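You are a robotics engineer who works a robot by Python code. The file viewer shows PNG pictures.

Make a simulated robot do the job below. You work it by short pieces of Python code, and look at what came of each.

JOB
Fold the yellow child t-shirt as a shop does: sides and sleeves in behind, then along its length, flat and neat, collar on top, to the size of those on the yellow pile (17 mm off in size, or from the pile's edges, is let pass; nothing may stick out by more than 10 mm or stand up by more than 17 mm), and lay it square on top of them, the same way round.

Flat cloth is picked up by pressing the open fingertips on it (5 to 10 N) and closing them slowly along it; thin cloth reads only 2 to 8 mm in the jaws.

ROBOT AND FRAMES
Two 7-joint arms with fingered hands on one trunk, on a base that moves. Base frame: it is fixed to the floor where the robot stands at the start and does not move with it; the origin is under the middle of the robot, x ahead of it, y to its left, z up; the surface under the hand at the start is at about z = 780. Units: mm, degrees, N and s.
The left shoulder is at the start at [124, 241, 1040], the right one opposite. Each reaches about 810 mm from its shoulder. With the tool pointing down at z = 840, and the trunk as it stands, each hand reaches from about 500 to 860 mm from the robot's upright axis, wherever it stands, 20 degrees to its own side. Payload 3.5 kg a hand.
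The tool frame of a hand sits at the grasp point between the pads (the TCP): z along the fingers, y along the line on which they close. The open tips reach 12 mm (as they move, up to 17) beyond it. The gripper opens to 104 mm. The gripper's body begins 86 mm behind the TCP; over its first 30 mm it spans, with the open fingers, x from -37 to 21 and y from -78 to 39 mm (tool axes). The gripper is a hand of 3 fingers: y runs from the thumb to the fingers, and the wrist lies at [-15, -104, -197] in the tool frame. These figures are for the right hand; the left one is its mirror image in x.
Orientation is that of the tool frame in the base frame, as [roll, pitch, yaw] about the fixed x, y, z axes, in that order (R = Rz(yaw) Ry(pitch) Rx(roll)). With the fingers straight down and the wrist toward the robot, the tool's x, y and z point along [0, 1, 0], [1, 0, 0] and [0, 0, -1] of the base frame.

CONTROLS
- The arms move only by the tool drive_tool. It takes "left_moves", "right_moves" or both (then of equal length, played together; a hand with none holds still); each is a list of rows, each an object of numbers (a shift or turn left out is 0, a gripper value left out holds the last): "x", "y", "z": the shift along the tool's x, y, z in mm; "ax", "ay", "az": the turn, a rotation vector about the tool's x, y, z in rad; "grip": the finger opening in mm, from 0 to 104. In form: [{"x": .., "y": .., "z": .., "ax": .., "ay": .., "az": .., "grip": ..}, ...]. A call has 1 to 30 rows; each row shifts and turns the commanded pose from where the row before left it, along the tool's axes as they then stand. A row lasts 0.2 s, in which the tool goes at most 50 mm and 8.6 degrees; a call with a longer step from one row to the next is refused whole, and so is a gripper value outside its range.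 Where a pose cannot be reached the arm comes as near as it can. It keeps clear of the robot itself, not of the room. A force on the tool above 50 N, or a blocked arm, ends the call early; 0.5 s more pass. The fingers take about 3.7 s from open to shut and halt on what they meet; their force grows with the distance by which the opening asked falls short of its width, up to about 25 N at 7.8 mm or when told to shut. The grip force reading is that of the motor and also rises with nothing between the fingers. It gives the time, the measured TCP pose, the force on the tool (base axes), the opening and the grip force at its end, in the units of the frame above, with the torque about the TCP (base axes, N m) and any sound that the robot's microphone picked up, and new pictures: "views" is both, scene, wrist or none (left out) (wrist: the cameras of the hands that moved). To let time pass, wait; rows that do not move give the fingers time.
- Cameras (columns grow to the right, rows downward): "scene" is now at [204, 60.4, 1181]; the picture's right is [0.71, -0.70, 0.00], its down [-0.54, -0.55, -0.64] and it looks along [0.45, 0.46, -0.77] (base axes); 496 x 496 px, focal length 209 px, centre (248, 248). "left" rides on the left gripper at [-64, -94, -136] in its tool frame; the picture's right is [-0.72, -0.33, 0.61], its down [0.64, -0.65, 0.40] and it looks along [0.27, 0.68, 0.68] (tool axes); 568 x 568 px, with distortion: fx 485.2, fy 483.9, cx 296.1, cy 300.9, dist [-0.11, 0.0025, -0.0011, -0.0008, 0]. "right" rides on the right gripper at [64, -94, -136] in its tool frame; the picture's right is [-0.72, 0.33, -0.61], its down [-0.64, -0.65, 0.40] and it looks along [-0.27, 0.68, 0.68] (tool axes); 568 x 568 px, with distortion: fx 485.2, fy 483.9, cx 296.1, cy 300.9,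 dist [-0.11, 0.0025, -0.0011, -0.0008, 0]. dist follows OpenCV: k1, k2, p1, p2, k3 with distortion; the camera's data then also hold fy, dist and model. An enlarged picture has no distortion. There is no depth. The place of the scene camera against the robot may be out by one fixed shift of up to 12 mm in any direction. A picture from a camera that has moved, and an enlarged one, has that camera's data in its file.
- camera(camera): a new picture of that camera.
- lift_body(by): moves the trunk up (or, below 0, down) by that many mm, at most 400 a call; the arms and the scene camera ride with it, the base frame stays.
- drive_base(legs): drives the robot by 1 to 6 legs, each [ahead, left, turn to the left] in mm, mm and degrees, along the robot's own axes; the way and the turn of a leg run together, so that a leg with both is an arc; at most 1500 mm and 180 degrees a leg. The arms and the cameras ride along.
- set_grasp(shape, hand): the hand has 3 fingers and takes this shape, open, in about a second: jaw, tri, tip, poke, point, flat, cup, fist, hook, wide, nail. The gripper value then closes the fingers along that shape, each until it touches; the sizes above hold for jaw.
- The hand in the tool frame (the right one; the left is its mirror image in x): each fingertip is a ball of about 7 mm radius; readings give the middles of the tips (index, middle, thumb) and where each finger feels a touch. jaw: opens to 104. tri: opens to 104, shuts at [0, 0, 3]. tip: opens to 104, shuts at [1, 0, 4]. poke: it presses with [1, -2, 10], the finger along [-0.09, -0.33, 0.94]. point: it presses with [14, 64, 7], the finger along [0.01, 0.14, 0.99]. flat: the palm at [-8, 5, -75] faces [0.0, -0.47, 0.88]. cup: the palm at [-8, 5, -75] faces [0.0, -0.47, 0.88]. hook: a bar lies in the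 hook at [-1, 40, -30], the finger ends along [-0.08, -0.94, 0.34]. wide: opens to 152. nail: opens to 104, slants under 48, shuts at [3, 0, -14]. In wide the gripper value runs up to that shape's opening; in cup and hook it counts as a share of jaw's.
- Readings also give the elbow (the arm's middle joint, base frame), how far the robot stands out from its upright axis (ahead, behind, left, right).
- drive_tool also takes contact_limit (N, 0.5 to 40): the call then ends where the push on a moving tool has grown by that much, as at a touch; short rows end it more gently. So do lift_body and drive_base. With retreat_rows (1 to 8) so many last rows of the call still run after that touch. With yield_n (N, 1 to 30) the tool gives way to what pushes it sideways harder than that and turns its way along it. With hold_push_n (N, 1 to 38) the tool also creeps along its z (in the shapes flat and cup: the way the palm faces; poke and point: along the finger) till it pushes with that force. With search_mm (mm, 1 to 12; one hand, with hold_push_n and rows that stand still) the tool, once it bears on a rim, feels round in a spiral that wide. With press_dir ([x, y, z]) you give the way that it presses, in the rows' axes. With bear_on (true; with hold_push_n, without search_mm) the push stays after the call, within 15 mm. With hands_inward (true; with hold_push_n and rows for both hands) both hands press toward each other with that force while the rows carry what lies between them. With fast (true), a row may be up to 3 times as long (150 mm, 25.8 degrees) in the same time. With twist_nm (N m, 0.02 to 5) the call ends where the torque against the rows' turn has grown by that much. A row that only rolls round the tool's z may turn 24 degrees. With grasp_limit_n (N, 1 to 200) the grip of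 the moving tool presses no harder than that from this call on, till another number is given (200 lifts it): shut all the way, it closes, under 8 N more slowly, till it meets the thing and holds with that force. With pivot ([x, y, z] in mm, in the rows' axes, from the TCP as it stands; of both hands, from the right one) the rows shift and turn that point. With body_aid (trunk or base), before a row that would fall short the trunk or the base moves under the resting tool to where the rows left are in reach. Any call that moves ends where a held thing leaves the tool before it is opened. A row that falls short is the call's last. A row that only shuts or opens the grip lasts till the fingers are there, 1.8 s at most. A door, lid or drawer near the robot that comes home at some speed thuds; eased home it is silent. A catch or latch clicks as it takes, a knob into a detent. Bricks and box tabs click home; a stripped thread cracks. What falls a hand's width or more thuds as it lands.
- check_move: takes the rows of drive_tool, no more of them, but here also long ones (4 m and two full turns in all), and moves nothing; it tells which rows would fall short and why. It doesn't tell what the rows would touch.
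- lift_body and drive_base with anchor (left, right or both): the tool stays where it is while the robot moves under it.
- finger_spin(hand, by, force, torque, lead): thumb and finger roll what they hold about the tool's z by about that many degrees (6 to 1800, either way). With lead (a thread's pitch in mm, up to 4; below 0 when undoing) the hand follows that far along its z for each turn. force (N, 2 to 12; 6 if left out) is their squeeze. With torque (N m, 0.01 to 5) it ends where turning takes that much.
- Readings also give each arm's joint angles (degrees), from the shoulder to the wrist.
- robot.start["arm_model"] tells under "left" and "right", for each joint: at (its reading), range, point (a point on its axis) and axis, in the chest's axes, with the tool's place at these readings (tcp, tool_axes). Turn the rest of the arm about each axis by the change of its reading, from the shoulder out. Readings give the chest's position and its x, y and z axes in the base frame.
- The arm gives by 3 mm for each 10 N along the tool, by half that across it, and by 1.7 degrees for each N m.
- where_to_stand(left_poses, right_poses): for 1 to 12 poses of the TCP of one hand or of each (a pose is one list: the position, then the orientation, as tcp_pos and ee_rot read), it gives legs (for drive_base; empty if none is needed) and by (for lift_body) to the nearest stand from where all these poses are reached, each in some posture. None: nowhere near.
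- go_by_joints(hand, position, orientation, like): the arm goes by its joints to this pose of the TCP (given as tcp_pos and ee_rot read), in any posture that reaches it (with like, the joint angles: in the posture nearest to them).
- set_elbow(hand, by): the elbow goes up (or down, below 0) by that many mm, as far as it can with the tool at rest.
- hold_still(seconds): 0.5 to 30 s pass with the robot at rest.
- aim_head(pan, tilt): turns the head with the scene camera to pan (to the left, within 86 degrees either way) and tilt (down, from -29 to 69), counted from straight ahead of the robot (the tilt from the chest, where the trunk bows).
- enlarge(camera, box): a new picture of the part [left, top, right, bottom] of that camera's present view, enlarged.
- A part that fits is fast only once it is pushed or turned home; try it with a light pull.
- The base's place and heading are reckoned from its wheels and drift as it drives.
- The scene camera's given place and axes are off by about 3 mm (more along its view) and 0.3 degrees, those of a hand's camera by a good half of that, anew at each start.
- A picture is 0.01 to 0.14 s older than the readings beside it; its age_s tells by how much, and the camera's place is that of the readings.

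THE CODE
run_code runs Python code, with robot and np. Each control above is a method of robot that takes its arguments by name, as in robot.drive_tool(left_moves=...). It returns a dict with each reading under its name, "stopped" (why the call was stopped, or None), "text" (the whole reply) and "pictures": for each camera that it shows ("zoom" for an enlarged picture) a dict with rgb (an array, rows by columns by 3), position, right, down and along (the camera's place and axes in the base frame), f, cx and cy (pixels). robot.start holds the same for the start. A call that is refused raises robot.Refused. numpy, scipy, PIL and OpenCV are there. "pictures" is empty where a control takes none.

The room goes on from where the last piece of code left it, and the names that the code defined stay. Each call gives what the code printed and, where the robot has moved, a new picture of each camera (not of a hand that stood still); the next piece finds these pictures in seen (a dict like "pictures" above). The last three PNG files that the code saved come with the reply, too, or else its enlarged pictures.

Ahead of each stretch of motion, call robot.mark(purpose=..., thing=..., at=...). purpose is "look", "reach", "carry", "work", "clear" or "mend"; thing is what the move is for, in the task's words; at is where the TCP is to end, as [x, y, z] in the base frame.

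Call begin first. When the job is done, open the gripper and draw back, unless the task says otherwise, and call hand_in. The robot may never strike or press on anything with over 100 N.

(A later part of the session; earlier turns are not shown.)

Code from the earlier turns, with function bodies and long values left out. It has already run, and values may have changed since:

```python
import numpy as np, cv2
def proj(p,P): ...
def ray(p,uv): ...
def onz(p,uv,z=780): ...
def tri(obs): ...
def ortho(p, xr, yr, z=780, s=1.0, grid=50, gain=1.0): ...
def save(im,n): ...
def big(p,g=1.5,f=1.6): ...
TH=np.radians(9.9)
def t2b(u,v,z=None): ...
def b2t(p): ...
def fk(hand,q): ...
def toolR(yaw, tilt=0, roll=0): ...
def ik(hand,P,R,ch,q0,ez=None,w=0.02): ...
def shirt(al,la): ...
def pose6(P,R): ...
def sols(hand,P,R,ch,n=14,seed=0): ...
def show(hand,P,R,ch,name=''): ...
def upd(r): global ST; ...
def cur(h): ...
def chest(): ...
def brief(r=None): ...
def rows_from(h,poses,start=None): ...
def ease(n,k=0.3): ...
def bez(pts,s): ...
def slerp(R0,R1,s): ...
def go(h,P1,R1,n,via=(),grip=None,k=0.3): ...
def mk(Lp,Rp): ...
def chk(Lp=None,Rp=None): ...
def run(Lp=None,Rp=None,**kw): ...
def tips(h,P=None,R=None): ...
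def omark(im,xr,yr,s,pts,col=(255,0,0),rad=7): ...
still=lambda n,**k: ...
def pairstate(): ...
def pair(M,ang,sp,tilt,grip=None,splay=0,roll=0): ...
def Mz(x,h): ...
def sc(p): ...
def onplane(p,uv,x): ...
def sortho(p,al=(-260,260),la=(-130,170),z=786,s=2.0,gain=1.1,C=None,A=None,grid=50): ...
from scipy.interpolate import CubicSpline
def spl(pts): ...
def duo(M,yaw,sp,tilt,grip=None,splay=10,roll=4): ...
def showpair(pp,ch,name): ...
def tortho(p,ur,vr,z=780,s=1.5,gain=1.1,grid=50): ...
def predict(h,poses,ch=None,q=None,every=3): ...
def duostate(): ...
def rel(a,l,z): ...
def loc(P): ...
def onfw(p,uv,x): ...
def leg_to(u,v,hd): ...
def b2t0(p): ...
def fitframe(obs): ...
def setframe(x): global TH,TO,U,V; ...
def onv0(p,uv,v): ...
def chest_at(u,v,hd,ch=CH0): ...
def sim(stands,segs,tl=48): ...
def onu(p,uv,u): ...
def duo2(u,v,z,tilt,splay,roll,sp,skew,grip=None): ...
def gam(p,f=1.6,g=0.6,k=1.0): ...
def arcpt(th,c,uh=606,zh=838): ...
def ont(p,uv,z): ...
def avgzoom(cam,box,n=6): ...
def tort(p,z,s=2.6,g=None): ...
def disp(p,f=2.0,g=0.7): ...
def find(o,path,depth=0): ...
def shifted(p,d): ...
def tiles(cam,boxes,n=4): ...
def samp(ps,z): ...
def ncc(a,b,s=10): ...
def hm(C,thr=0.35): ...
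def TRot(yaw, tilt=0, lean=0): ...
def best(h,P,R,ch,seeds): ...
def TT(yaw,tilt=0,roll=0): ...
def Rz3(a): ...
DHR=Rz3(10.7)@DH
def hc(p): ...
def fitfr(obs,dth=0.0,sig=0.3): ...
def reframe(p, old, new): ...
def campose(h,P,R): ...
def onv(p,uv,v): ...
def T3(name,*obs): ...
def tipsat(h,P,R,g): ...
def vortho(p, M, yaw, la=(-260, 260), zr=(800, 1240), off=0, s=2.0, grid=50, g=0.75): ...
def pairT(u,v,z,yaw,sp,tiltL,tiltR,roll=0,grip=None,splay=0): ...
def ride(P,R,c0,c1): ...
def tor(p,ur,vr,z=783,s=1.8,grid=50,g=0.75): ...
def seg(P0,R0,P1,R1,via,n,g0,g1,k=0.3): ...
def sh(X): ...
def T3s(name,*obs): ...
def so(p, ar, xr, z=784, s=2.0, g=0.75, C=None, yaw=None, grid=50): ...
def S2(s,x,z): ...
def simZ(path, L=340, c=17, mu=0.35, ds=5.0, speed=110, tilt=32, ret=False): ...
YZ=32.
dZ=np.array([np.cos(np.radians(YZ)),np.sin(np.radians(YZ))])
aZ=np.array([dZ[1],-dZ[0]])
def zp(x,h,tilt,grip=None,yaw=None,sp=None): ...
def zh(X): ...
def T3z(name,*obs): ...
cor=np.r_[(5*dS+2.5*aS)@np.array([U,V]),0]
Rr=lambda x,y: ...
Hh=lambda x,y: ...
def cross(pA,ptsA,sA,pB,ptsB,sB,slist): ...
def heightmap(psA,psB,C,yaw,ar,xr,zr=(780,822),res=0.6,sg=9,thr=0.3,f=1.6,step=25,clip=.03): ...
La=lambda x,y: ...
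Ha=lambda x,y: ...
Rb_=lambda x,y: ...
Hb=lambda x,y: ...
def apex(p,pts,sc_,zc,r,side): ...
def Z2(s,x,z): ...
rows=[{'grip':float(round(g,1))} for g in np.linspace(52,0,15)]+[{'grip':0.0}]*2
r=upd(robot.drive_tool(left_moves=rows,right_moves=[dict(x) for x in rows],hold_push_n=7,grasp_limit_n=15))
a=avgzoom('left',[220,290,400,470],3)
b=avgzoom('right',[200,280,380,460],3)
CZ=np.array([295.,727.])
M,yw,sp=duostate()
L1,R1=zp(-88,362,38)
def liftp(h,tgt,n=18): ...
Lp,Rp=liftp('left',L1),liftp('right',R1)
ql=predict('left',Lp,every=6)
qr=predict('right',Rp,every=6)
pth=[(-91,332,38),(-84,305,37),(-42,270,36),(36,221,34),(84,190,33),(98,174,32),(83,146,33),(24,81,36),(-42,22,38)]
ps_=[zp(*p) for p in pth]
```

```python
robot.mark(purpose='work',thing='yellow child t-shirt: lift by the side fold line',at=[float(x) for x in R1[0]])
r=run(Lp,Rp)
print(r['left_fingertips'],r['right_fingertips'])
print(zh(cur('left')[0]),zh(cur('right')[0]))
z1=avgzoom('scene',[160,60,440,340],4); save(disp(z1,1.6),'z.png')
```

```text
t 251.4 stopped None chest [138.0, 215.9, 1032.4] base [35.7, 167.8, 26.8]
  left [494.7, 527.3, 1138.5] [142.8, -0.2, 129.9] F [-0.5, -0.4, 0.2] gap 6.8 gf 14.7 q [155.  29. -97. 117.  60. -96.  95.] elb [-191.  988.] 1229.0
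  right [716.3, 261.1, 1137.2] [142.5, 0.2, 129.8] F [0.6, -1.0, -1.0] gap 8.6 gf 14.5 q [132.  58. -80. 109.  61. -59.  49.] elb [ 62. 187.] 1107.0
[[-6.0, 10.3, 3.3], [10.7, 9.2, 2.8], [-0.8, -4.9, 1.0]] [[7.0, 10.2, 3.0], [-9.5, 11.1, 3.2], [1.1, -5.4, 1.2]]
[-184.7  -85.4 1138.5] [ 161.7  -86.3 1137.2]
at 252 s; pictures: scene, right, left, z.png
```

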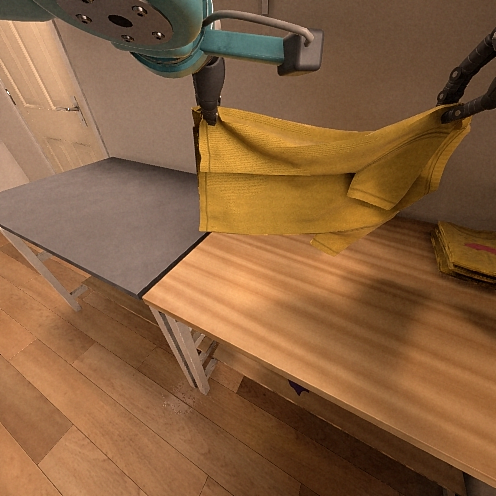

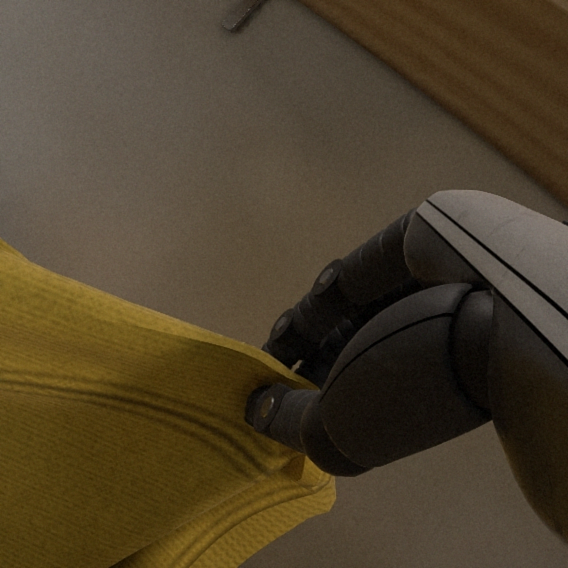

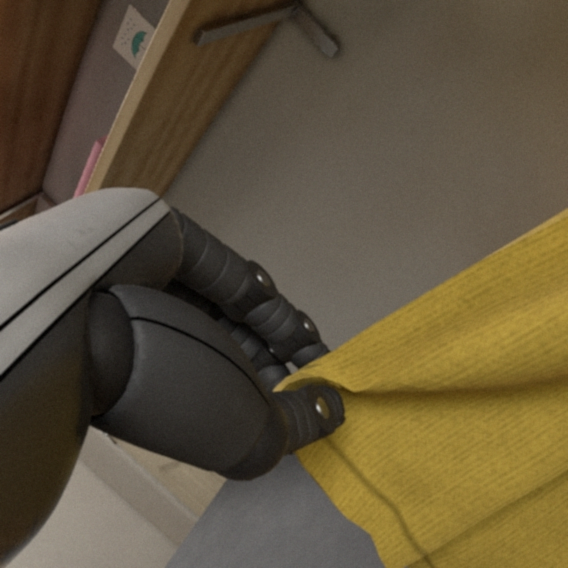

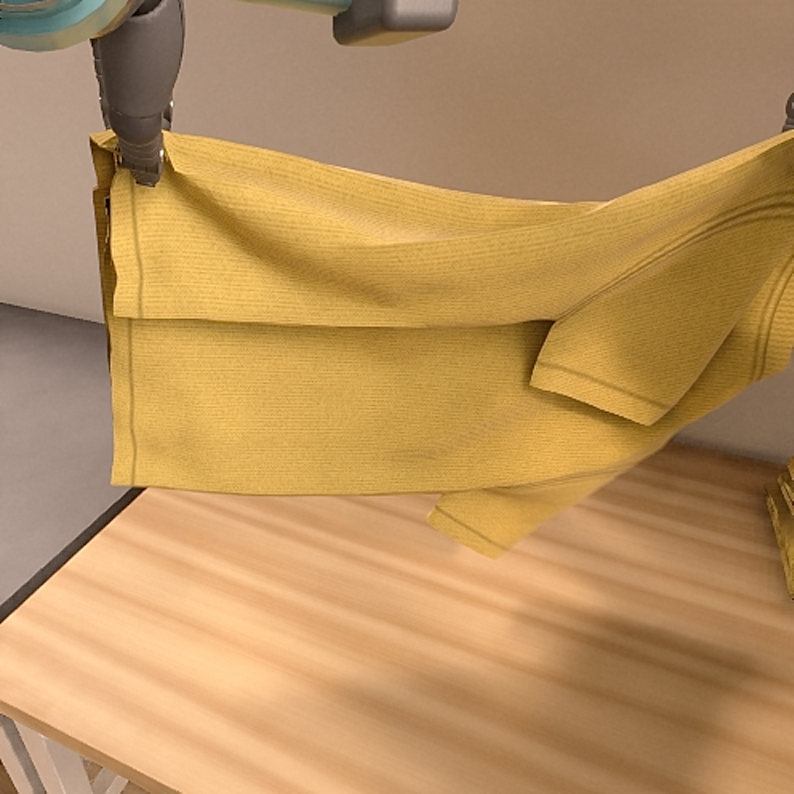

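```python
M,yw,sp=duostate(); print(M,yw,sp)
zs=avgzoom('scene',[170,70,496,396],6)
im=vortho(hc(zs),M,yw,la=(-270,240),zr=(770,1190),off=8,s=2.0); save(im,'v.png')
z2=avgzoom('scene',[330,70,496,266],6); save(disp(z2,1.4),'z.png')
```

```text
[ 605.5  394.2 1137.8] 39.77591927940216 346.3654139777815
at 252 s; pictures: v.png, z.png
```

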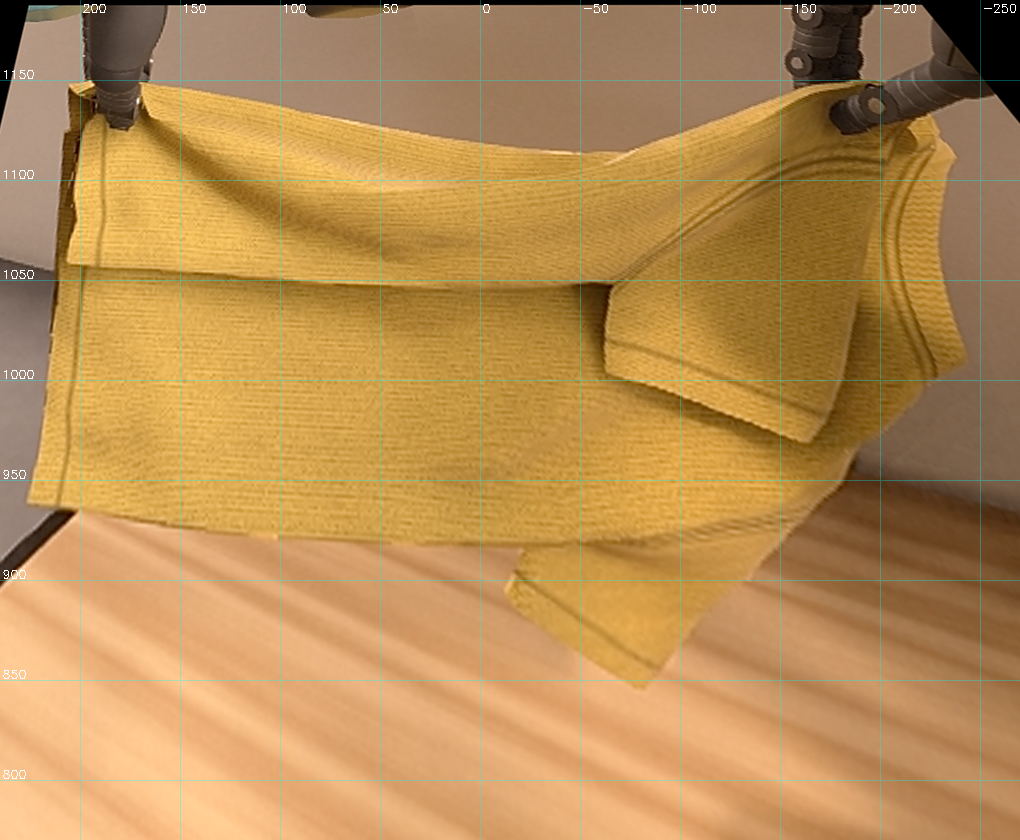

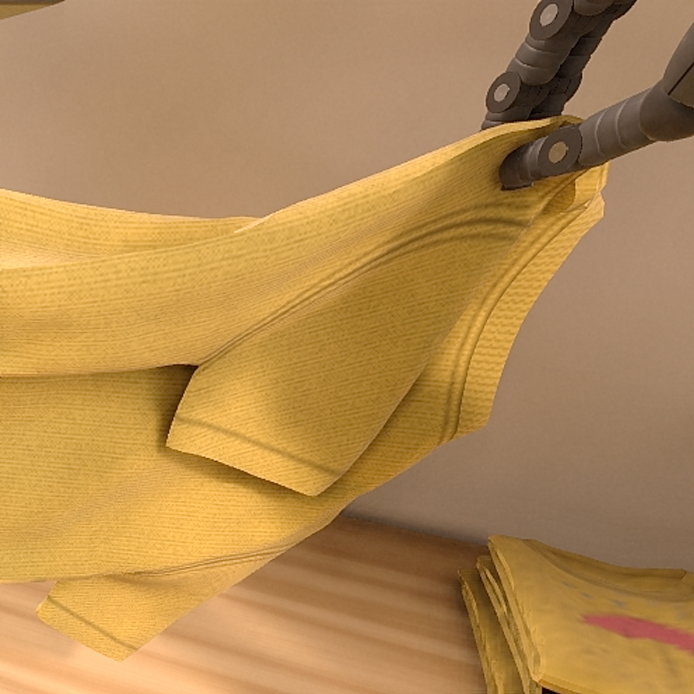

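```python
SPZ=354.5
robot.mark(purpose='work',thing='yellow child t-shirt: lay the far side and sleeve under',at=[float(x) for x in zp(98,174,32)[1][0]])
L1,R1=zp(-91,334,38)
r=run(go('left',L1[0],L1[1],4),go('right',R1[0],R1[1],4))
print(r['left_fingertips'],r['right_fingertips'])
M,yw,sp=duostate(); print(M,yw,sp,zh(cur('left')[0]),zh(cur('right')[0]))
zs=avgzoom('scene',[170,70,496,396],6)
im=vortho(hc(zs),M,yw,la=(-270,240),zr=(770,1190),off=8,s=2.0); save(im,'v.png')
```

```text
t 253.3 stopped None chest [137.8, 215.7, 1033.1] base [35.7, 167.8, 26.8]
  left [488.0, 527.9, 1113.7] [141.7, 0.0, 129.8] F [-0.5, -0.6, 0.7] gap 6.8 gf 14.9 q [ 154.   30. -100.  123.   58.  -97.  100.] elb [-191.  993.] 1224.0
  right [714.9, 255.0, 1113.9] [142.0, 0.2, 129.7] F [-0.3, -0.3, -0.5] gap 8.6 gf 15.6 q [129.  61. -80. 114.  58. -57.  52.] elb [ 57. 175.] 1095.0
[[-6.0, 10.3, 3.3], [10.7, 9.2, 2.8], [-0.8, -4.9, 1.0]] [[7.0, 10.2, 3.0], [-9.5, 11.1, 3.2], [1.1, -5.4, 1.2]]
[ 601.5  391.4 1113.8] 39.74149344067621 354.9056494337614 [-189.4  -90.2 1113.7] [ 165.5  -91.2 1113.9]
at 254 s; pictures: scene, right, left, v.png
```

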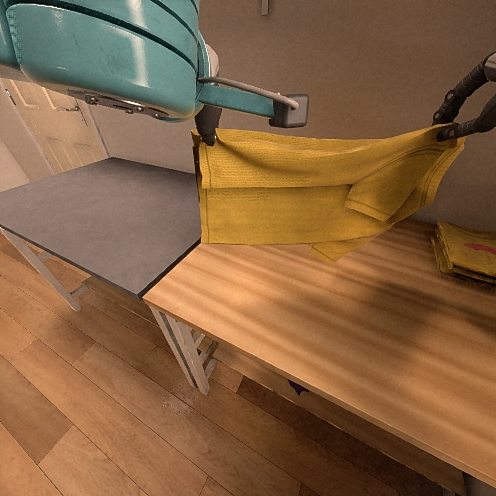

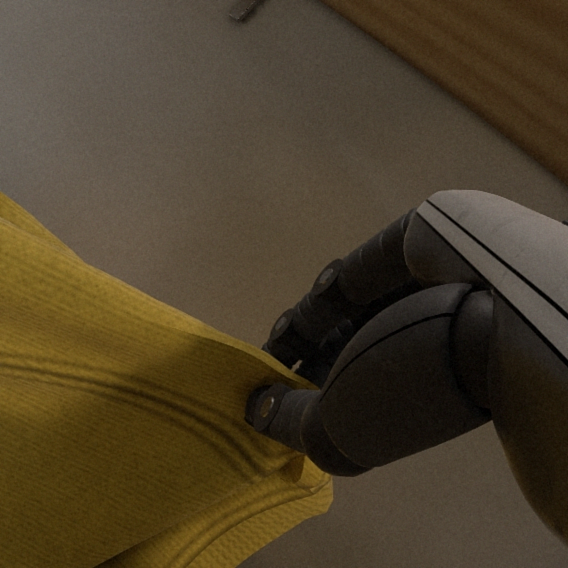

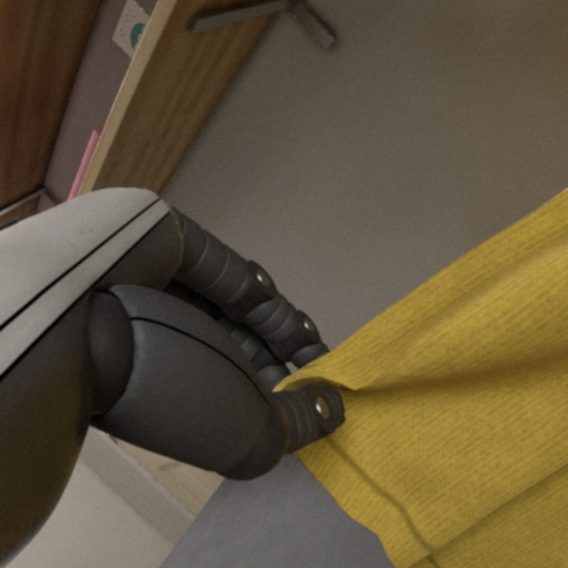

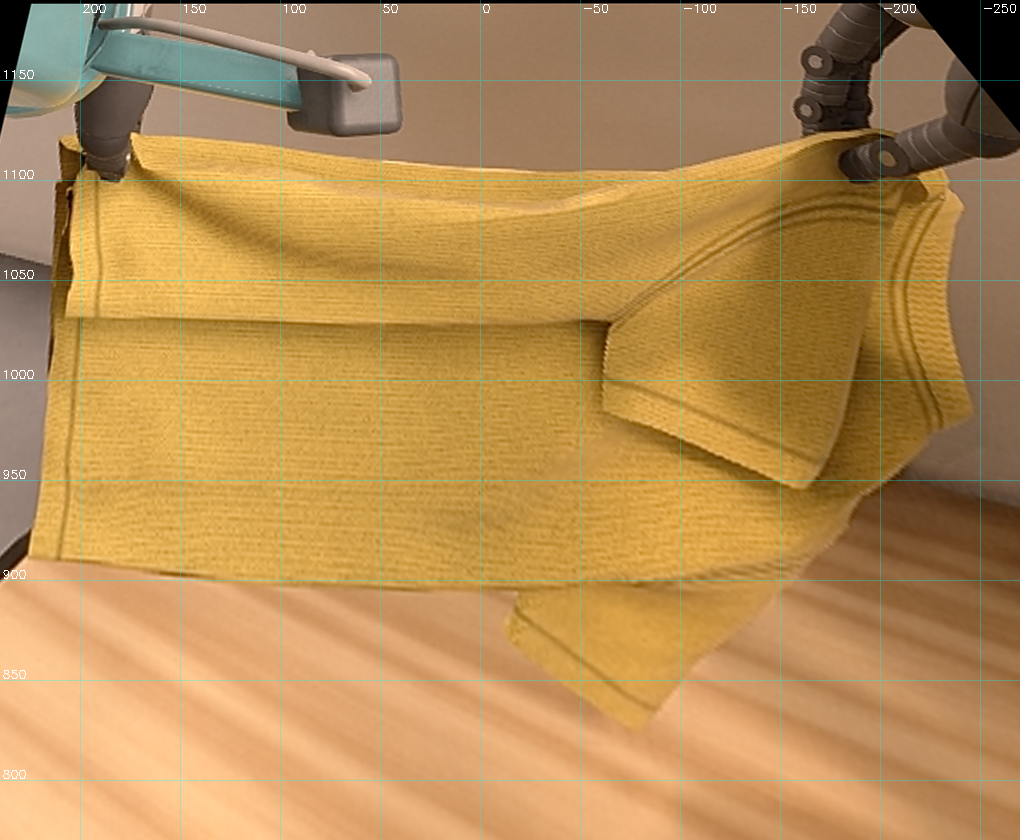

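```python
pts=[(-91,334,38),(-84,305,37.3),(-42,270,36),(36,221,34),(84,190,32.6),(98,174,32)]
P=np.array(pts,float); t=np.r_[0,np.cumsum(np.linalg.norm(np.diff(P[:,:2],axis=0),axis=1))]; cs=CubicSpline(t/t[-1],P,bc_type='natural')
Q=[cs(s) for s in ease(15)]; pp=[zp(*q) for q in Q]
Lp=[p[0] for p in pp]; Rp=[p[1] for p in pp]
print(np.round(Q))
chk(Lp,Rp)
r=run(Lp,Rp)
print(r['left_fingertips'],r['right_fingertips'],zh(cur('left')[0]),zh(cur('right')[0]))
zs=avgzoom('scene',[170,130,430,390],6); save(disp(zs,1.4),'z.png')
save(so(hc(zs),(-270,270),(-150,200),z=784,C=CZ,yaw=YZ),'o.png')
```

```text
[[-90. 330.  38.]
 [-89. 319.  38.]
 [-83. 303.  37.]
 [-70. 289.  37.]
 [-52. 276.  36.]
 [-33. 264.  36.]
 [-14. 252.  35.]
 [  4. 241.  35.]
 [ 22. 229.  34.]
 [ 40. 219.  34.]
 [ 59. 208.  33.]
 [ 76. 197.  33.]
 [ 88. 186.  32.]
 [ 95. 177.  32.]
 [ 98. 174.  32.]]
left_moves max step 22.6 mm 0.5 deg
right_moves max step 22.6 mm 0.5 deg
every row is in reach
left fingertips at the last pose, as now bent (base frame): [[644.0, 650.0, 956.0], [632.0, 662.0, 956.0], [629.0, 645.0, 951.0]]
right fingertips at the last pose, as now bent (base frame): [[862.0, 390.0, 957.0], [874.0, 377.0, 958.0], [855.0, 376.0, 950.0]]
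t 257.2 stopped None chest [138.5, 216.1, 1031.2] base [35.7, 167.8, 26.8]
  left [631.6, 647.9, 954.0] [147.9, -0.1, 129.9] F [-0.7, -0.3, 0.2] gap 6.6 gf 15.1 q [ 130.   27. -114.   93.   37.  -69.   97.] elb [-120. 1006.] 1121.0
  right [859.3, 378.3, 954.2] [147.8, -0.1, 130.1] F [0.4, -0.7, -0.6] gap 8.6 gf 15.2 q [112.  33. -89.  68.  51. -33.  44.] elb [125. 315.] 1045.0
[[-6.0, 10.3, 3.3], [10.7, 9.2, 2.8], [-0.8, -4.9, 1.0]] [[7.0, 10.2, 3.0], [-9.5, 11.1, 3.2], [1.1, -5.4, 1.2]] [-189.4   96.9  954. ] [163.5  98.6 954.2]
at 258 s; pictures: scene, right, left, z.png, o.png
```

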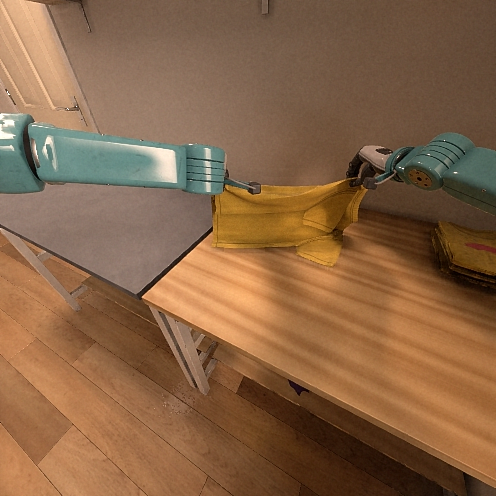

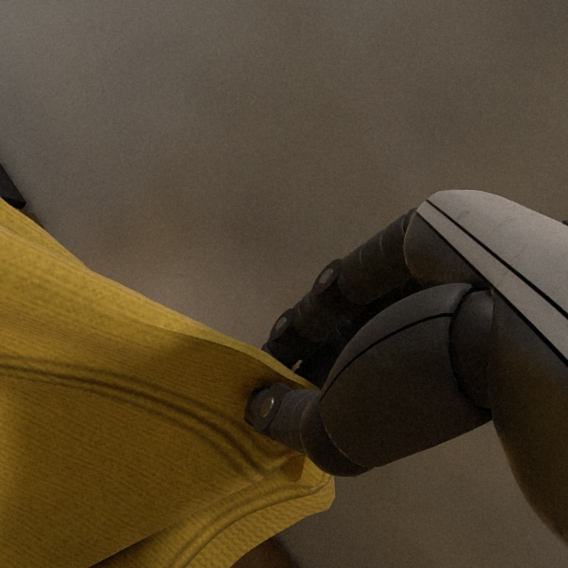

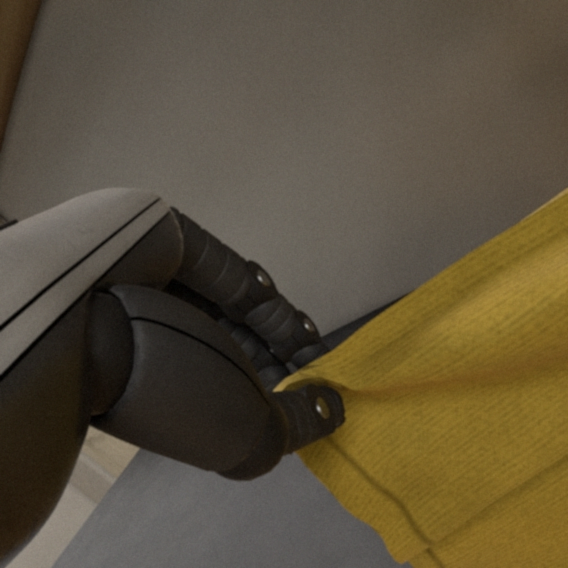

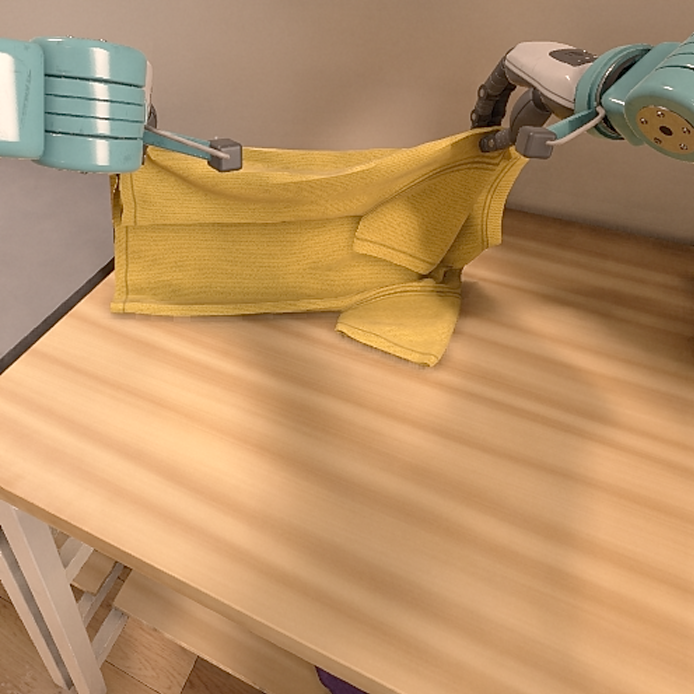

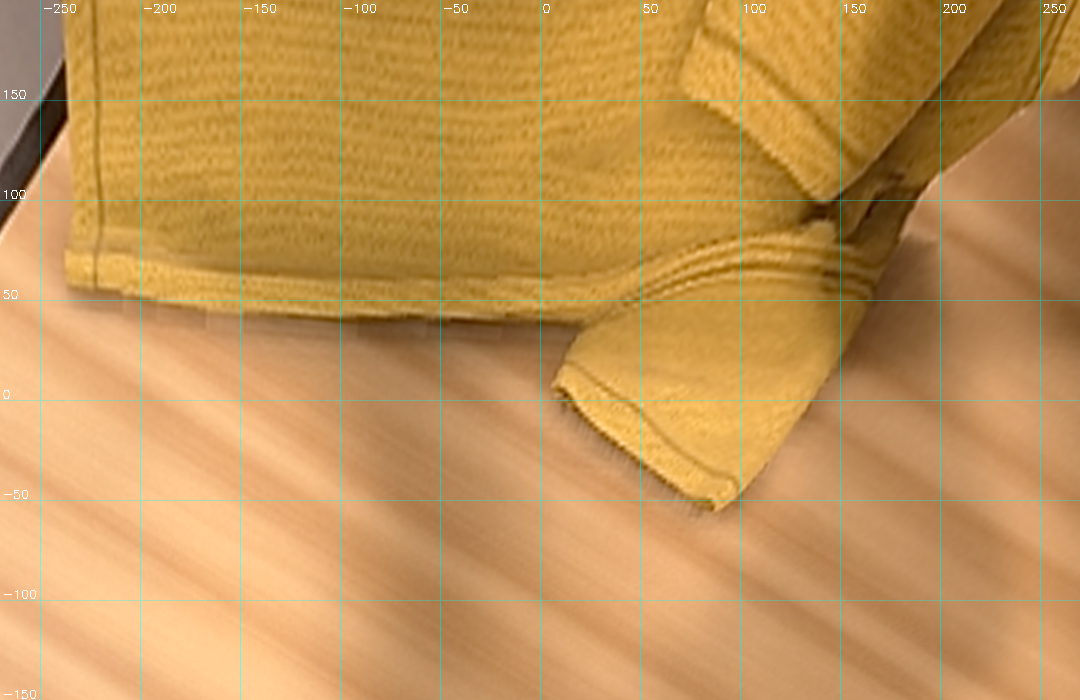

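```python
print('cor',cor, 'DHR',DHR)
za=avgzoom('scene',[200,205,284,289],6); zb=avgzoom('scene',[280,195,364,279],6)
save(np.hstack([disp(za,1.5),disp(zb,1.5)]),'z.png')
# check the head offset on the fingertips
for h in('left','right'):
    print(h,[proj(hc(zs),t).round(1) for t in tips(h)],[proj(shifted(hc(zs),cor),t).round(1) for t in tips(h)])
base=[(-88,362),(-91,332),(-84,305),(-42,270),(36,221),(84,190),(98,174)]
ret=[(94,160),(83,146),(66,127),(49,107),(24,81),(-3,54),(-27,31),(-42,22)]
o,X=simZ(base,L=330,ret=True); print('at turn',o, 'seam(240):',X[int((240-18)/5)+1].round(1))
o,X=simZ(base+ret,L=330,ret=True); print(o,'seam',X[int((240-18)/5)+1].round(1))
```

```text
cor [5.6 0.4 0. ] DHR [-9.8  8.   2.7]
left [array([105.1, 102.5]), array([ 93.1, 103.4]), array([101.7, 111.1])] [array([102.7, 103.9]), array([ 90.6, 104.8]), array([ 99.2, 112.6])]
right [array([340.3,  93.8]), array([351.,  93.]), array([347.2, 102.2])] [array([339.5,  95.1]), array([350.3,  94.3]), array([346.5, 103.5])]
at turn {'apex': np.float64(98.5), 'material': np.float64(23.0), 'tip': np.float64(-88.6), 'loop': np.float64(178.2), 'slack': np.float64(4.5)} seam(240): [1.4 0. ]
{'apex': np.float64(79.9), 'material': np.float64(153.0), 'tip': np.float64(-91.0), 'loop': np.float64(14.9), 'slack': np.float64(13.1)} seam [-1.  0.]
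at 258 s; pictures: z.png
```

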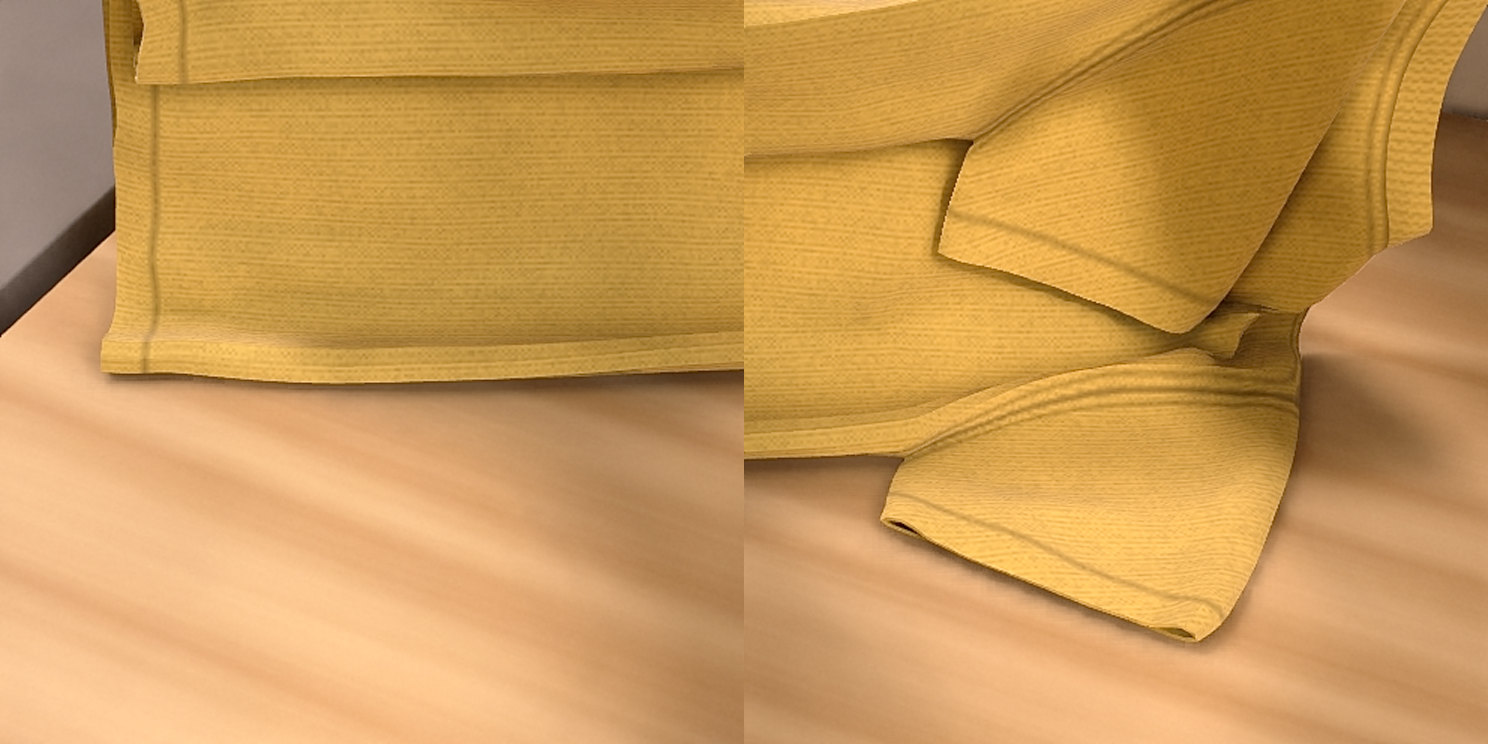

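```python
L=[(k,v) for k,v in list(globals().items()) if isinstance(v,dict) and 'rgb' in v]
print([(k,np.round(v['position']).tolist(),round(float(v.get('f',0)))) for k,v in L][-90:])
import os,glob
print(sorted(glob.glob('*.png'),key=os.path.getmtime)[-30:])
```

```text
[('z1', [252.0, 289.0, 1183.0], 371), ('z2', [252.0, 289.0, 1183.0], 529), ('S0', [318.0, 237.0, 1183.0], 209), ('Z1', [204.0, 60.0, 1181.0], 546), ('Z3', [384.0, 119.0, 1239.0], 1338), ('a', [572.0, 490.0, 927.0], 1497), ('b', [709.0, 316.0, 928.0], 1503), ('za', [253.0, 289.0, 1181.0], 1235), ('zb', [253.0, 289.0, 1181.0], 1235), ('zc', [204.0, 60.0, 1181.0], 943), ('zd', [246.0, 390.0, 1214.0], 1964), ('ze', [384.0, 119.0, 1239.0], 2208), ('H1', [227.0, -7.0, 1178.0], 209), ('Zp', [227.0, -7.0, 1178.0], 1250), ('q1', [227.0, -7.0, 1178.0], 1250), ('q2', [384.0, 119.0, 1239.0], 2689), ('pl', [572.0, 489.0, 929.0], 485), ('pr', [709.0, 315.0, 929.0], 485), ('H2', [256.0, 284.0, 1197.0], 209), ('Zq', [256.0, 284.0, 1197.0], 1250), ('Zs', [256.0, 284.0, 1197.0], 519), ('zz', [441.0, 203.0, 1198.0], 865), ('ps', [251.0, 288.0, 1183.0], 209), ('zy', [256.0, 284.0, 1197.0], 1153), ('zl', [695.0, 27.0, 876.0], 485), ('zr', [710.0, -26.0, 877.0], 485), ('H3', [328.0, 336.0, 1198.0], 209), ('zt', [328.0, 336.0, 1198.0], 392), ('H4', [441.0, 203.0, 1198.0], 209), ('zp2', [441.0, 203.0, 1198.0], 1153), ('zs', [253.0, 289.0, 1181.0], 399), ('zs2', [369.0, 245.0, 1183.0], 1730), ('AL', [701.0, 108.0, 1085.0], 762), ('AR', [710.0, 19.0, 1081.0], 717), ('AH', [318.0, 237.0, 1183.0], 1092), ('L0', [701.0, 108.0, 1085.0], 485), ('R0p', [710.0, 19.0, 1081.0], 485), ('AH2', [318.0, 237.0, 1183.0], 1092), ('AH3', [318.0, 237.0, 1183.0], 2306), ('AH4', [309.0, 246.0, 1186.0], 1250), ('Hs', [240.0, 292.0, 1185.0], 209), ('AHold',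 [309.0, 246.0, 1186.0], 1092), ('B1', [447.0, 188.0, 1186.0], 1038), ('Ao', [309.0, 248.0, 1186.0], 1092), ('ZL', [370.0, 370.0, 1008.0], 1063), ('ZR', [517.0, 198.0, 1010.0], 881), ('ZH', [240.0, 292.0, 1186.0], 399), ('ZH2', [191.0, 230.0, 1185.0], 1153), ('ZR2', [793.0, 73.0, 1054.0], 1078), ('B2', [447.0, 188.0, 1185.0], 1038), ('B3', [191.0, 230.0, 1185.0], 1153), ('FR_', [712.0, 314.0, 966.0], 439), ('FL_', [572.0, 491.0, 967.0], 439), ('Lq', [572.0, 489.0, 929.0], 485), ('Rq', [709.0, 315.0, 929.0], 485), ('ZH3', [197.0, 231.0, 1185.0], 1153), ('ZHa', [196.0, 230.0, 1186.0], 2075), ('ZHb', [196.0, 230.0, 1186.0], 1153), ('B4', [240.0, 292.0, 1185.0], 943)]
['s0.png', 'l0.png', 'r0.png', 'ah.png', 'lr.png', 'c.png', 'b.png', 'a.png', 's.png', 'l.png', 'r.png', 'v.png', 'o.png', 'z.png']
at 258 s; pictures: none, as the robot has not moved
```

```python
import time
def basep(d): return [(-88+d,362),(-91+d,332),(-84+d,305),(-42+d*0.8,270),(36+d*0.3,221),(84,190),(98,174)]
def sh_(d,pre=()): return list(pre)+[(x+d,h) for x,h in ret]
t0=time.time()
for d0 in(31,45,59):
    o,X=simZ(basep(d0),L=330,ret=True); s0=X[45].round(1)
    out=[]
    for nm,rp in(('plain',ret),('shift',sh_(d0-31,[(98+(d0-31)*0.6,168)] if d0>31 else []))):
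        if nm=='shift' and d0==31: continue
        o,X=simZ(basep(d0)+rp,L=330,ret=True); out.append((nm,{k:float(v) for k,v in o.items()},float(X[45,0].round(1))))
    print(d0,'seam at turn',s0); [print('   ',x) for x in out]
print(time.time()-t0)
```

```text
31 seam at turn [23.  0.]
    ('plain', {'apex': 91.4, 'material': 163.0, 'tip': -67.4, 'loop': 15.0, 'slack': 11.6}, 22.6)
45 seam at turn [36.7  0. ]
    ('plain', {'apex': 98.7, 'material': 173.0, 'tip': -53.5, 'loop': 14.9, 'slack': 14.3}, 36.5)
    ('shift', {'apex': 105.2, 'material': 163.0, 'tip': -53.9, 'loop': 15.0, 'slack': 11.8}, 36.1)
59 seam at turn [50.6  0. ]
    ('plain', {'apex': 105.5, 'material': 178.0, 'tip': -39.9, 'loop': 14.9, 'slack': 12.5}, 50.1)
    ('shift', {'apex': 119.3, 'material': 163.0, 'tip': -39.8, 'loop': 15.0, 'slack': 11.7}, 50.2)
4.910565376281738
at 258 s; pictures: none, as the robot has not moved
```

```python
DL,DR=20.,9.
def zq(x,h,tilt,k=1.0,grip=None,sp=None):
    return zp(x+k*(DL+DR)/2,h,tilt,grip=grip,yaw=YZ-np.degrees(k*(DL-DR)/354),sp=sp)
pts=[(98,174,32,0),(97,168,32,0.6),(93,159,32.2,1),(83,146,32.7,1),(66,127,33.5,1),(49,107,34.3,1),(24,81,35.4,1),(-3,54,36.6,1),(-15,42,37.2,1)]
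P=np.array(pts,float); xx=P[:,0]+P[:,3]*14.5; t=np.r_[0,np.cumsum(np.hypot(np.diff(xx),np.diff(P[:,1])))]
from scipy.interpolate import PchipInterpolator
cs=PchipInterpolator(t/t[-1],P)
Q=[cs(s) for s in ease(14)]; pp=[zq(*q) for q in Q]
Lp=[p[0] for p in pp]; Rp=[p[1] for p in pp]
print(np.round(Q,1).tolist())
chk(Lp,Rp)
robot.mark(purpose='work',thing='yellow child t-shirt: lay the body over the far flap and the near flap under',at=[float(x) for x in zq(-42,22,38)[1][0]])
r=run(Lp,Rp)
print(zh(cur('left')[0]),zh(cur('right')[0]))
zs=avgzoom('scene',[180,150,400,370],6); save(disp(zs,1.6),'z.png')
pl=robot.camera(camera='left')['pictures']['left']; pr=robot.camera(camera='right')['pictures']['right']
save(np.hstack([gam(pl,1.3),gam(pr,1.3)]),'lr.png')
```

```text
[[97.9, 172.4, 32.0, 0.2], [96.4, 166.0, 32.0, 0.7], [89.6, 153.9, 32.4, 1.0], [79.6, 142.0, 32.9, 1.0], [68.7, 130.0, 33.4, 1.0], [58.1, 117.7, 33.9, 1.0], [47.6, 105.4, 34.4, 1.0], [36.4, 93.7, 34.9, 1.0], [25.1, 82.1, 35.4, 1.0], [13.7, 70.6, 35.9, 1.0], [2.6, 59.6, 36.3, 1.0], [-6.6, 50.4, 36.8, 1.0], [-12.7, 44.3, 37.1, 1.0], [-15.0, 42.0, 37.2, 1.0]]
left_moves max step 16.2 mm 0.9 deg
right_moves max step 16.2 mm 0.9 deg
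every row is in reach
left fingertips at the last pose, as now bent (base frame): [[573.0, 590.0, 825.0], [561.0, 602.0, 826.0], [559.0, 585.0, 819.0]]
right fingertips at the last pose, as now bent (base frame): [[783.0, 321.0, 826.0], [794.0, 308.0, 827.0], [775.0, 307.0, 818.0]]
t 260.8 stopped None chest [138.3, 216.1, 1031.7] base [35.7, 167.8, 26.8]
  left [561.5, 588.5, 822.0] [143.1, 0.3, 128.4] F [-0.6, -0.2, 0.7] gap 6.6 gf 14.8 q [ 116.   27. -122.  114.   13.  -88.  120.] elb [-106. 1012.] 1052.0
  right [779.5, 309.8, 822.7] [143.0, -0.2, 128.2] F [0.4, 0.1, -0.7] gap 8.6 gf 15.5 q [ 85.  51. -80. 101.   4. -39.  78.] elb [ 85. 221.] 949.0
[-188.8    5.1  822. ] [164.9  -6.5 822.7]
at 261 s; pictures: scene, right, left, z.png, lr.png
```

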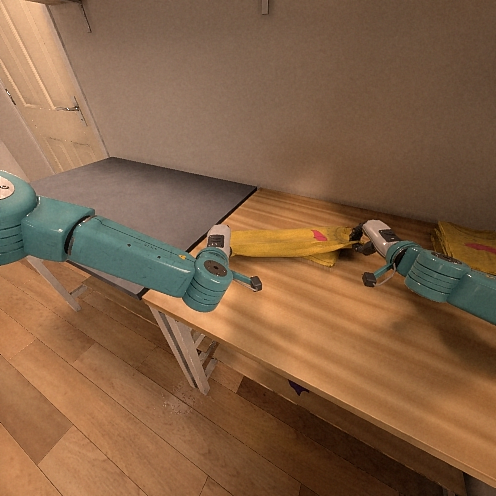

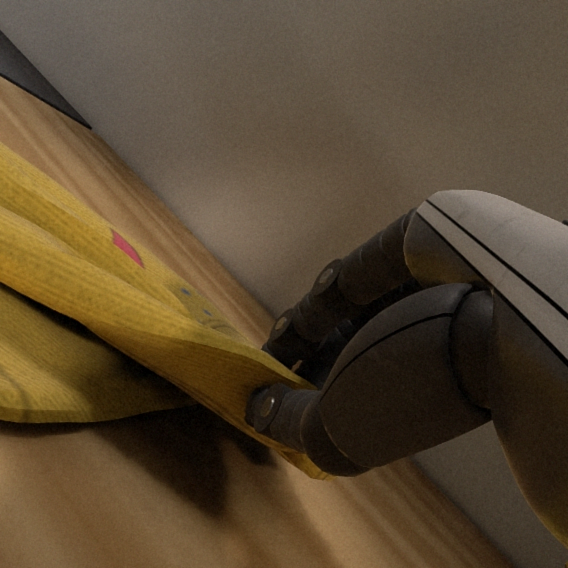

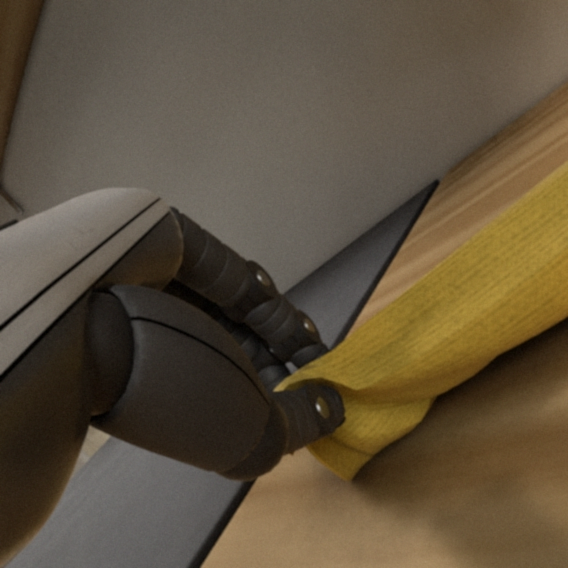

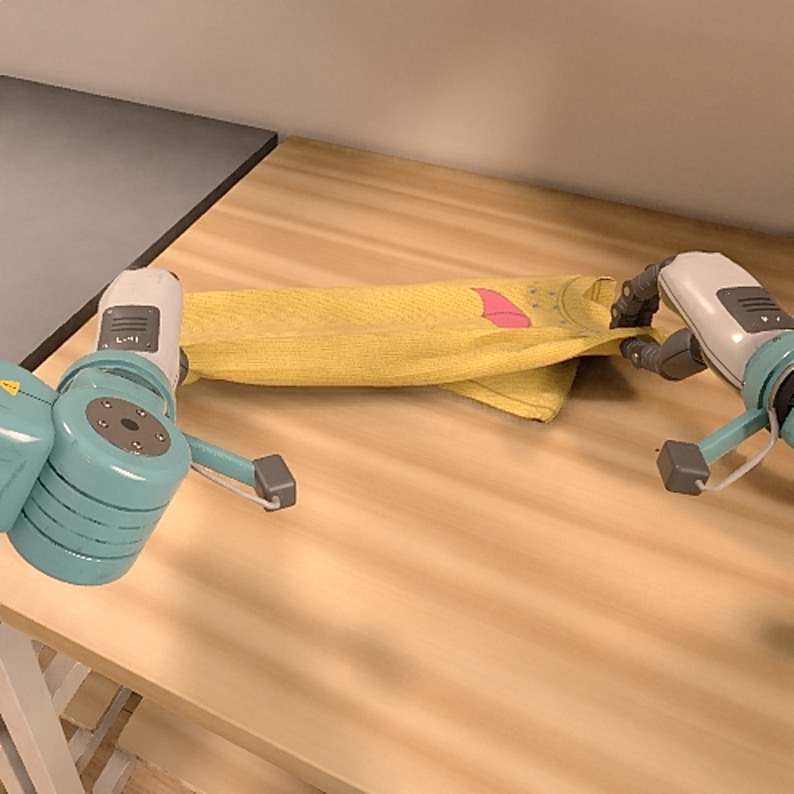

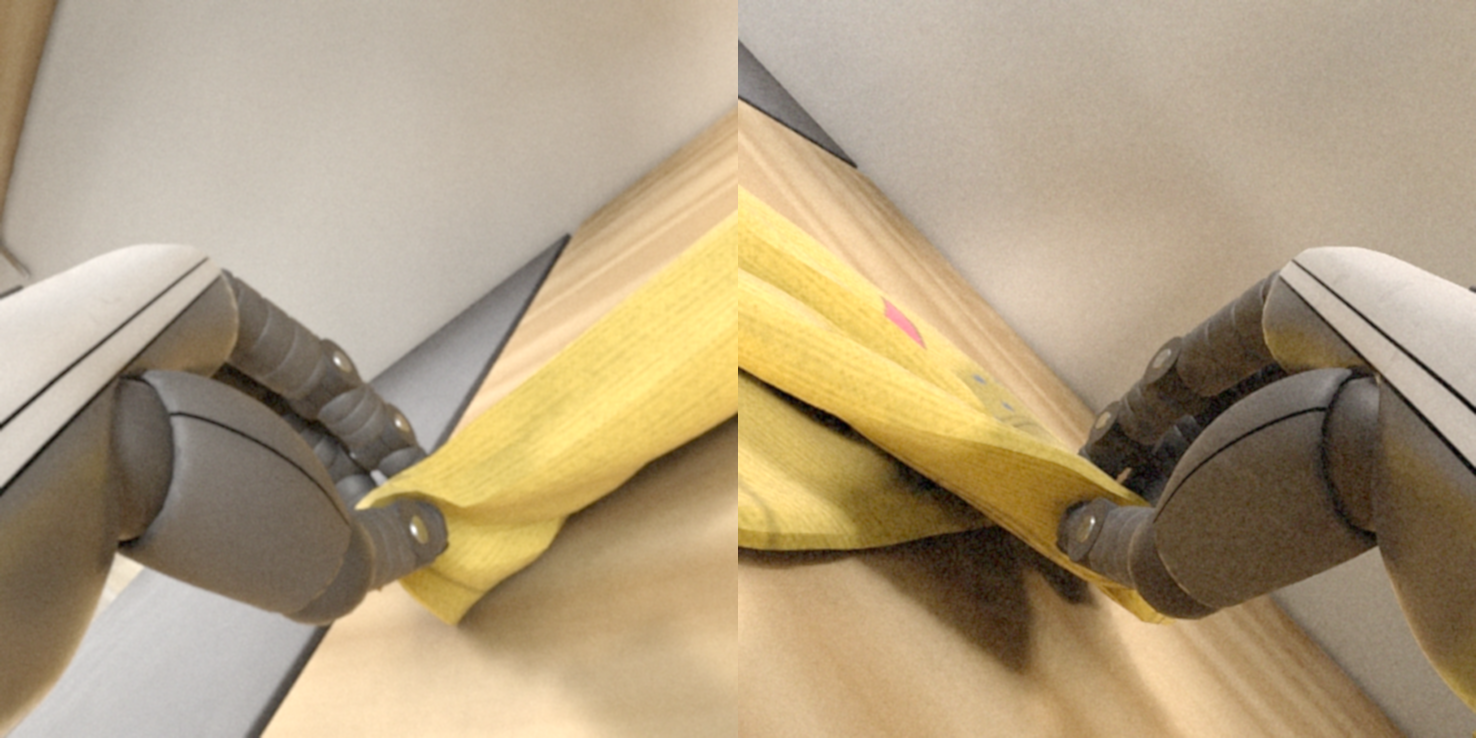

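```python
a=avgzoom('left',[270,300,520,550],6); b=avgzoom('right',[0,220,340,560],6)
save(np.hstack([disp(a,1.4),disp(b,1.4)]),'lr.png')
for uv in[(353,478),(372,455),(400,437),(432,400),(500,357),(560,322)]:
    print(uv,[zh(onz(pl,uv,z)).round() for z in(782,790)])
print('thumb',zh(tips('left')[2]).round(),'cam',zh(pl['position']).round())
zs=avgzoom('scene',[215,200,375,290],6)
save(so(shifted(hc(zs),cor*0.6),(-270,270),(-120,180),z=790,C=CZ,yaw=YZ,s=2.4),'o.png')
```

```text
(353, 478) [array([-205.,   13.,  782.]), array([-198.,   -2.,  790.])]
(372, 455) [array([-194.,   19.,  782.]), array([-189.,    4.,  790.])]
(400, 437) [array([-180.,   17.,  782.]), array([-176.,    2.,  790.])]
(432, 400) [array([-162.,   26.,  782.]), array([-159.,   10.,  790.])]
(500, 357) [array([-131.,   20.,  782.]), array([-131.,    5.,  790.])]
(560, 322) [array([-107.,   13.,  782.]), array([-109.,   -1.,  790.])]
thumb [-188.    2.  818.] cam [-130. -153.  874.]
at 261 s; pictures: lr.png, o.png
```

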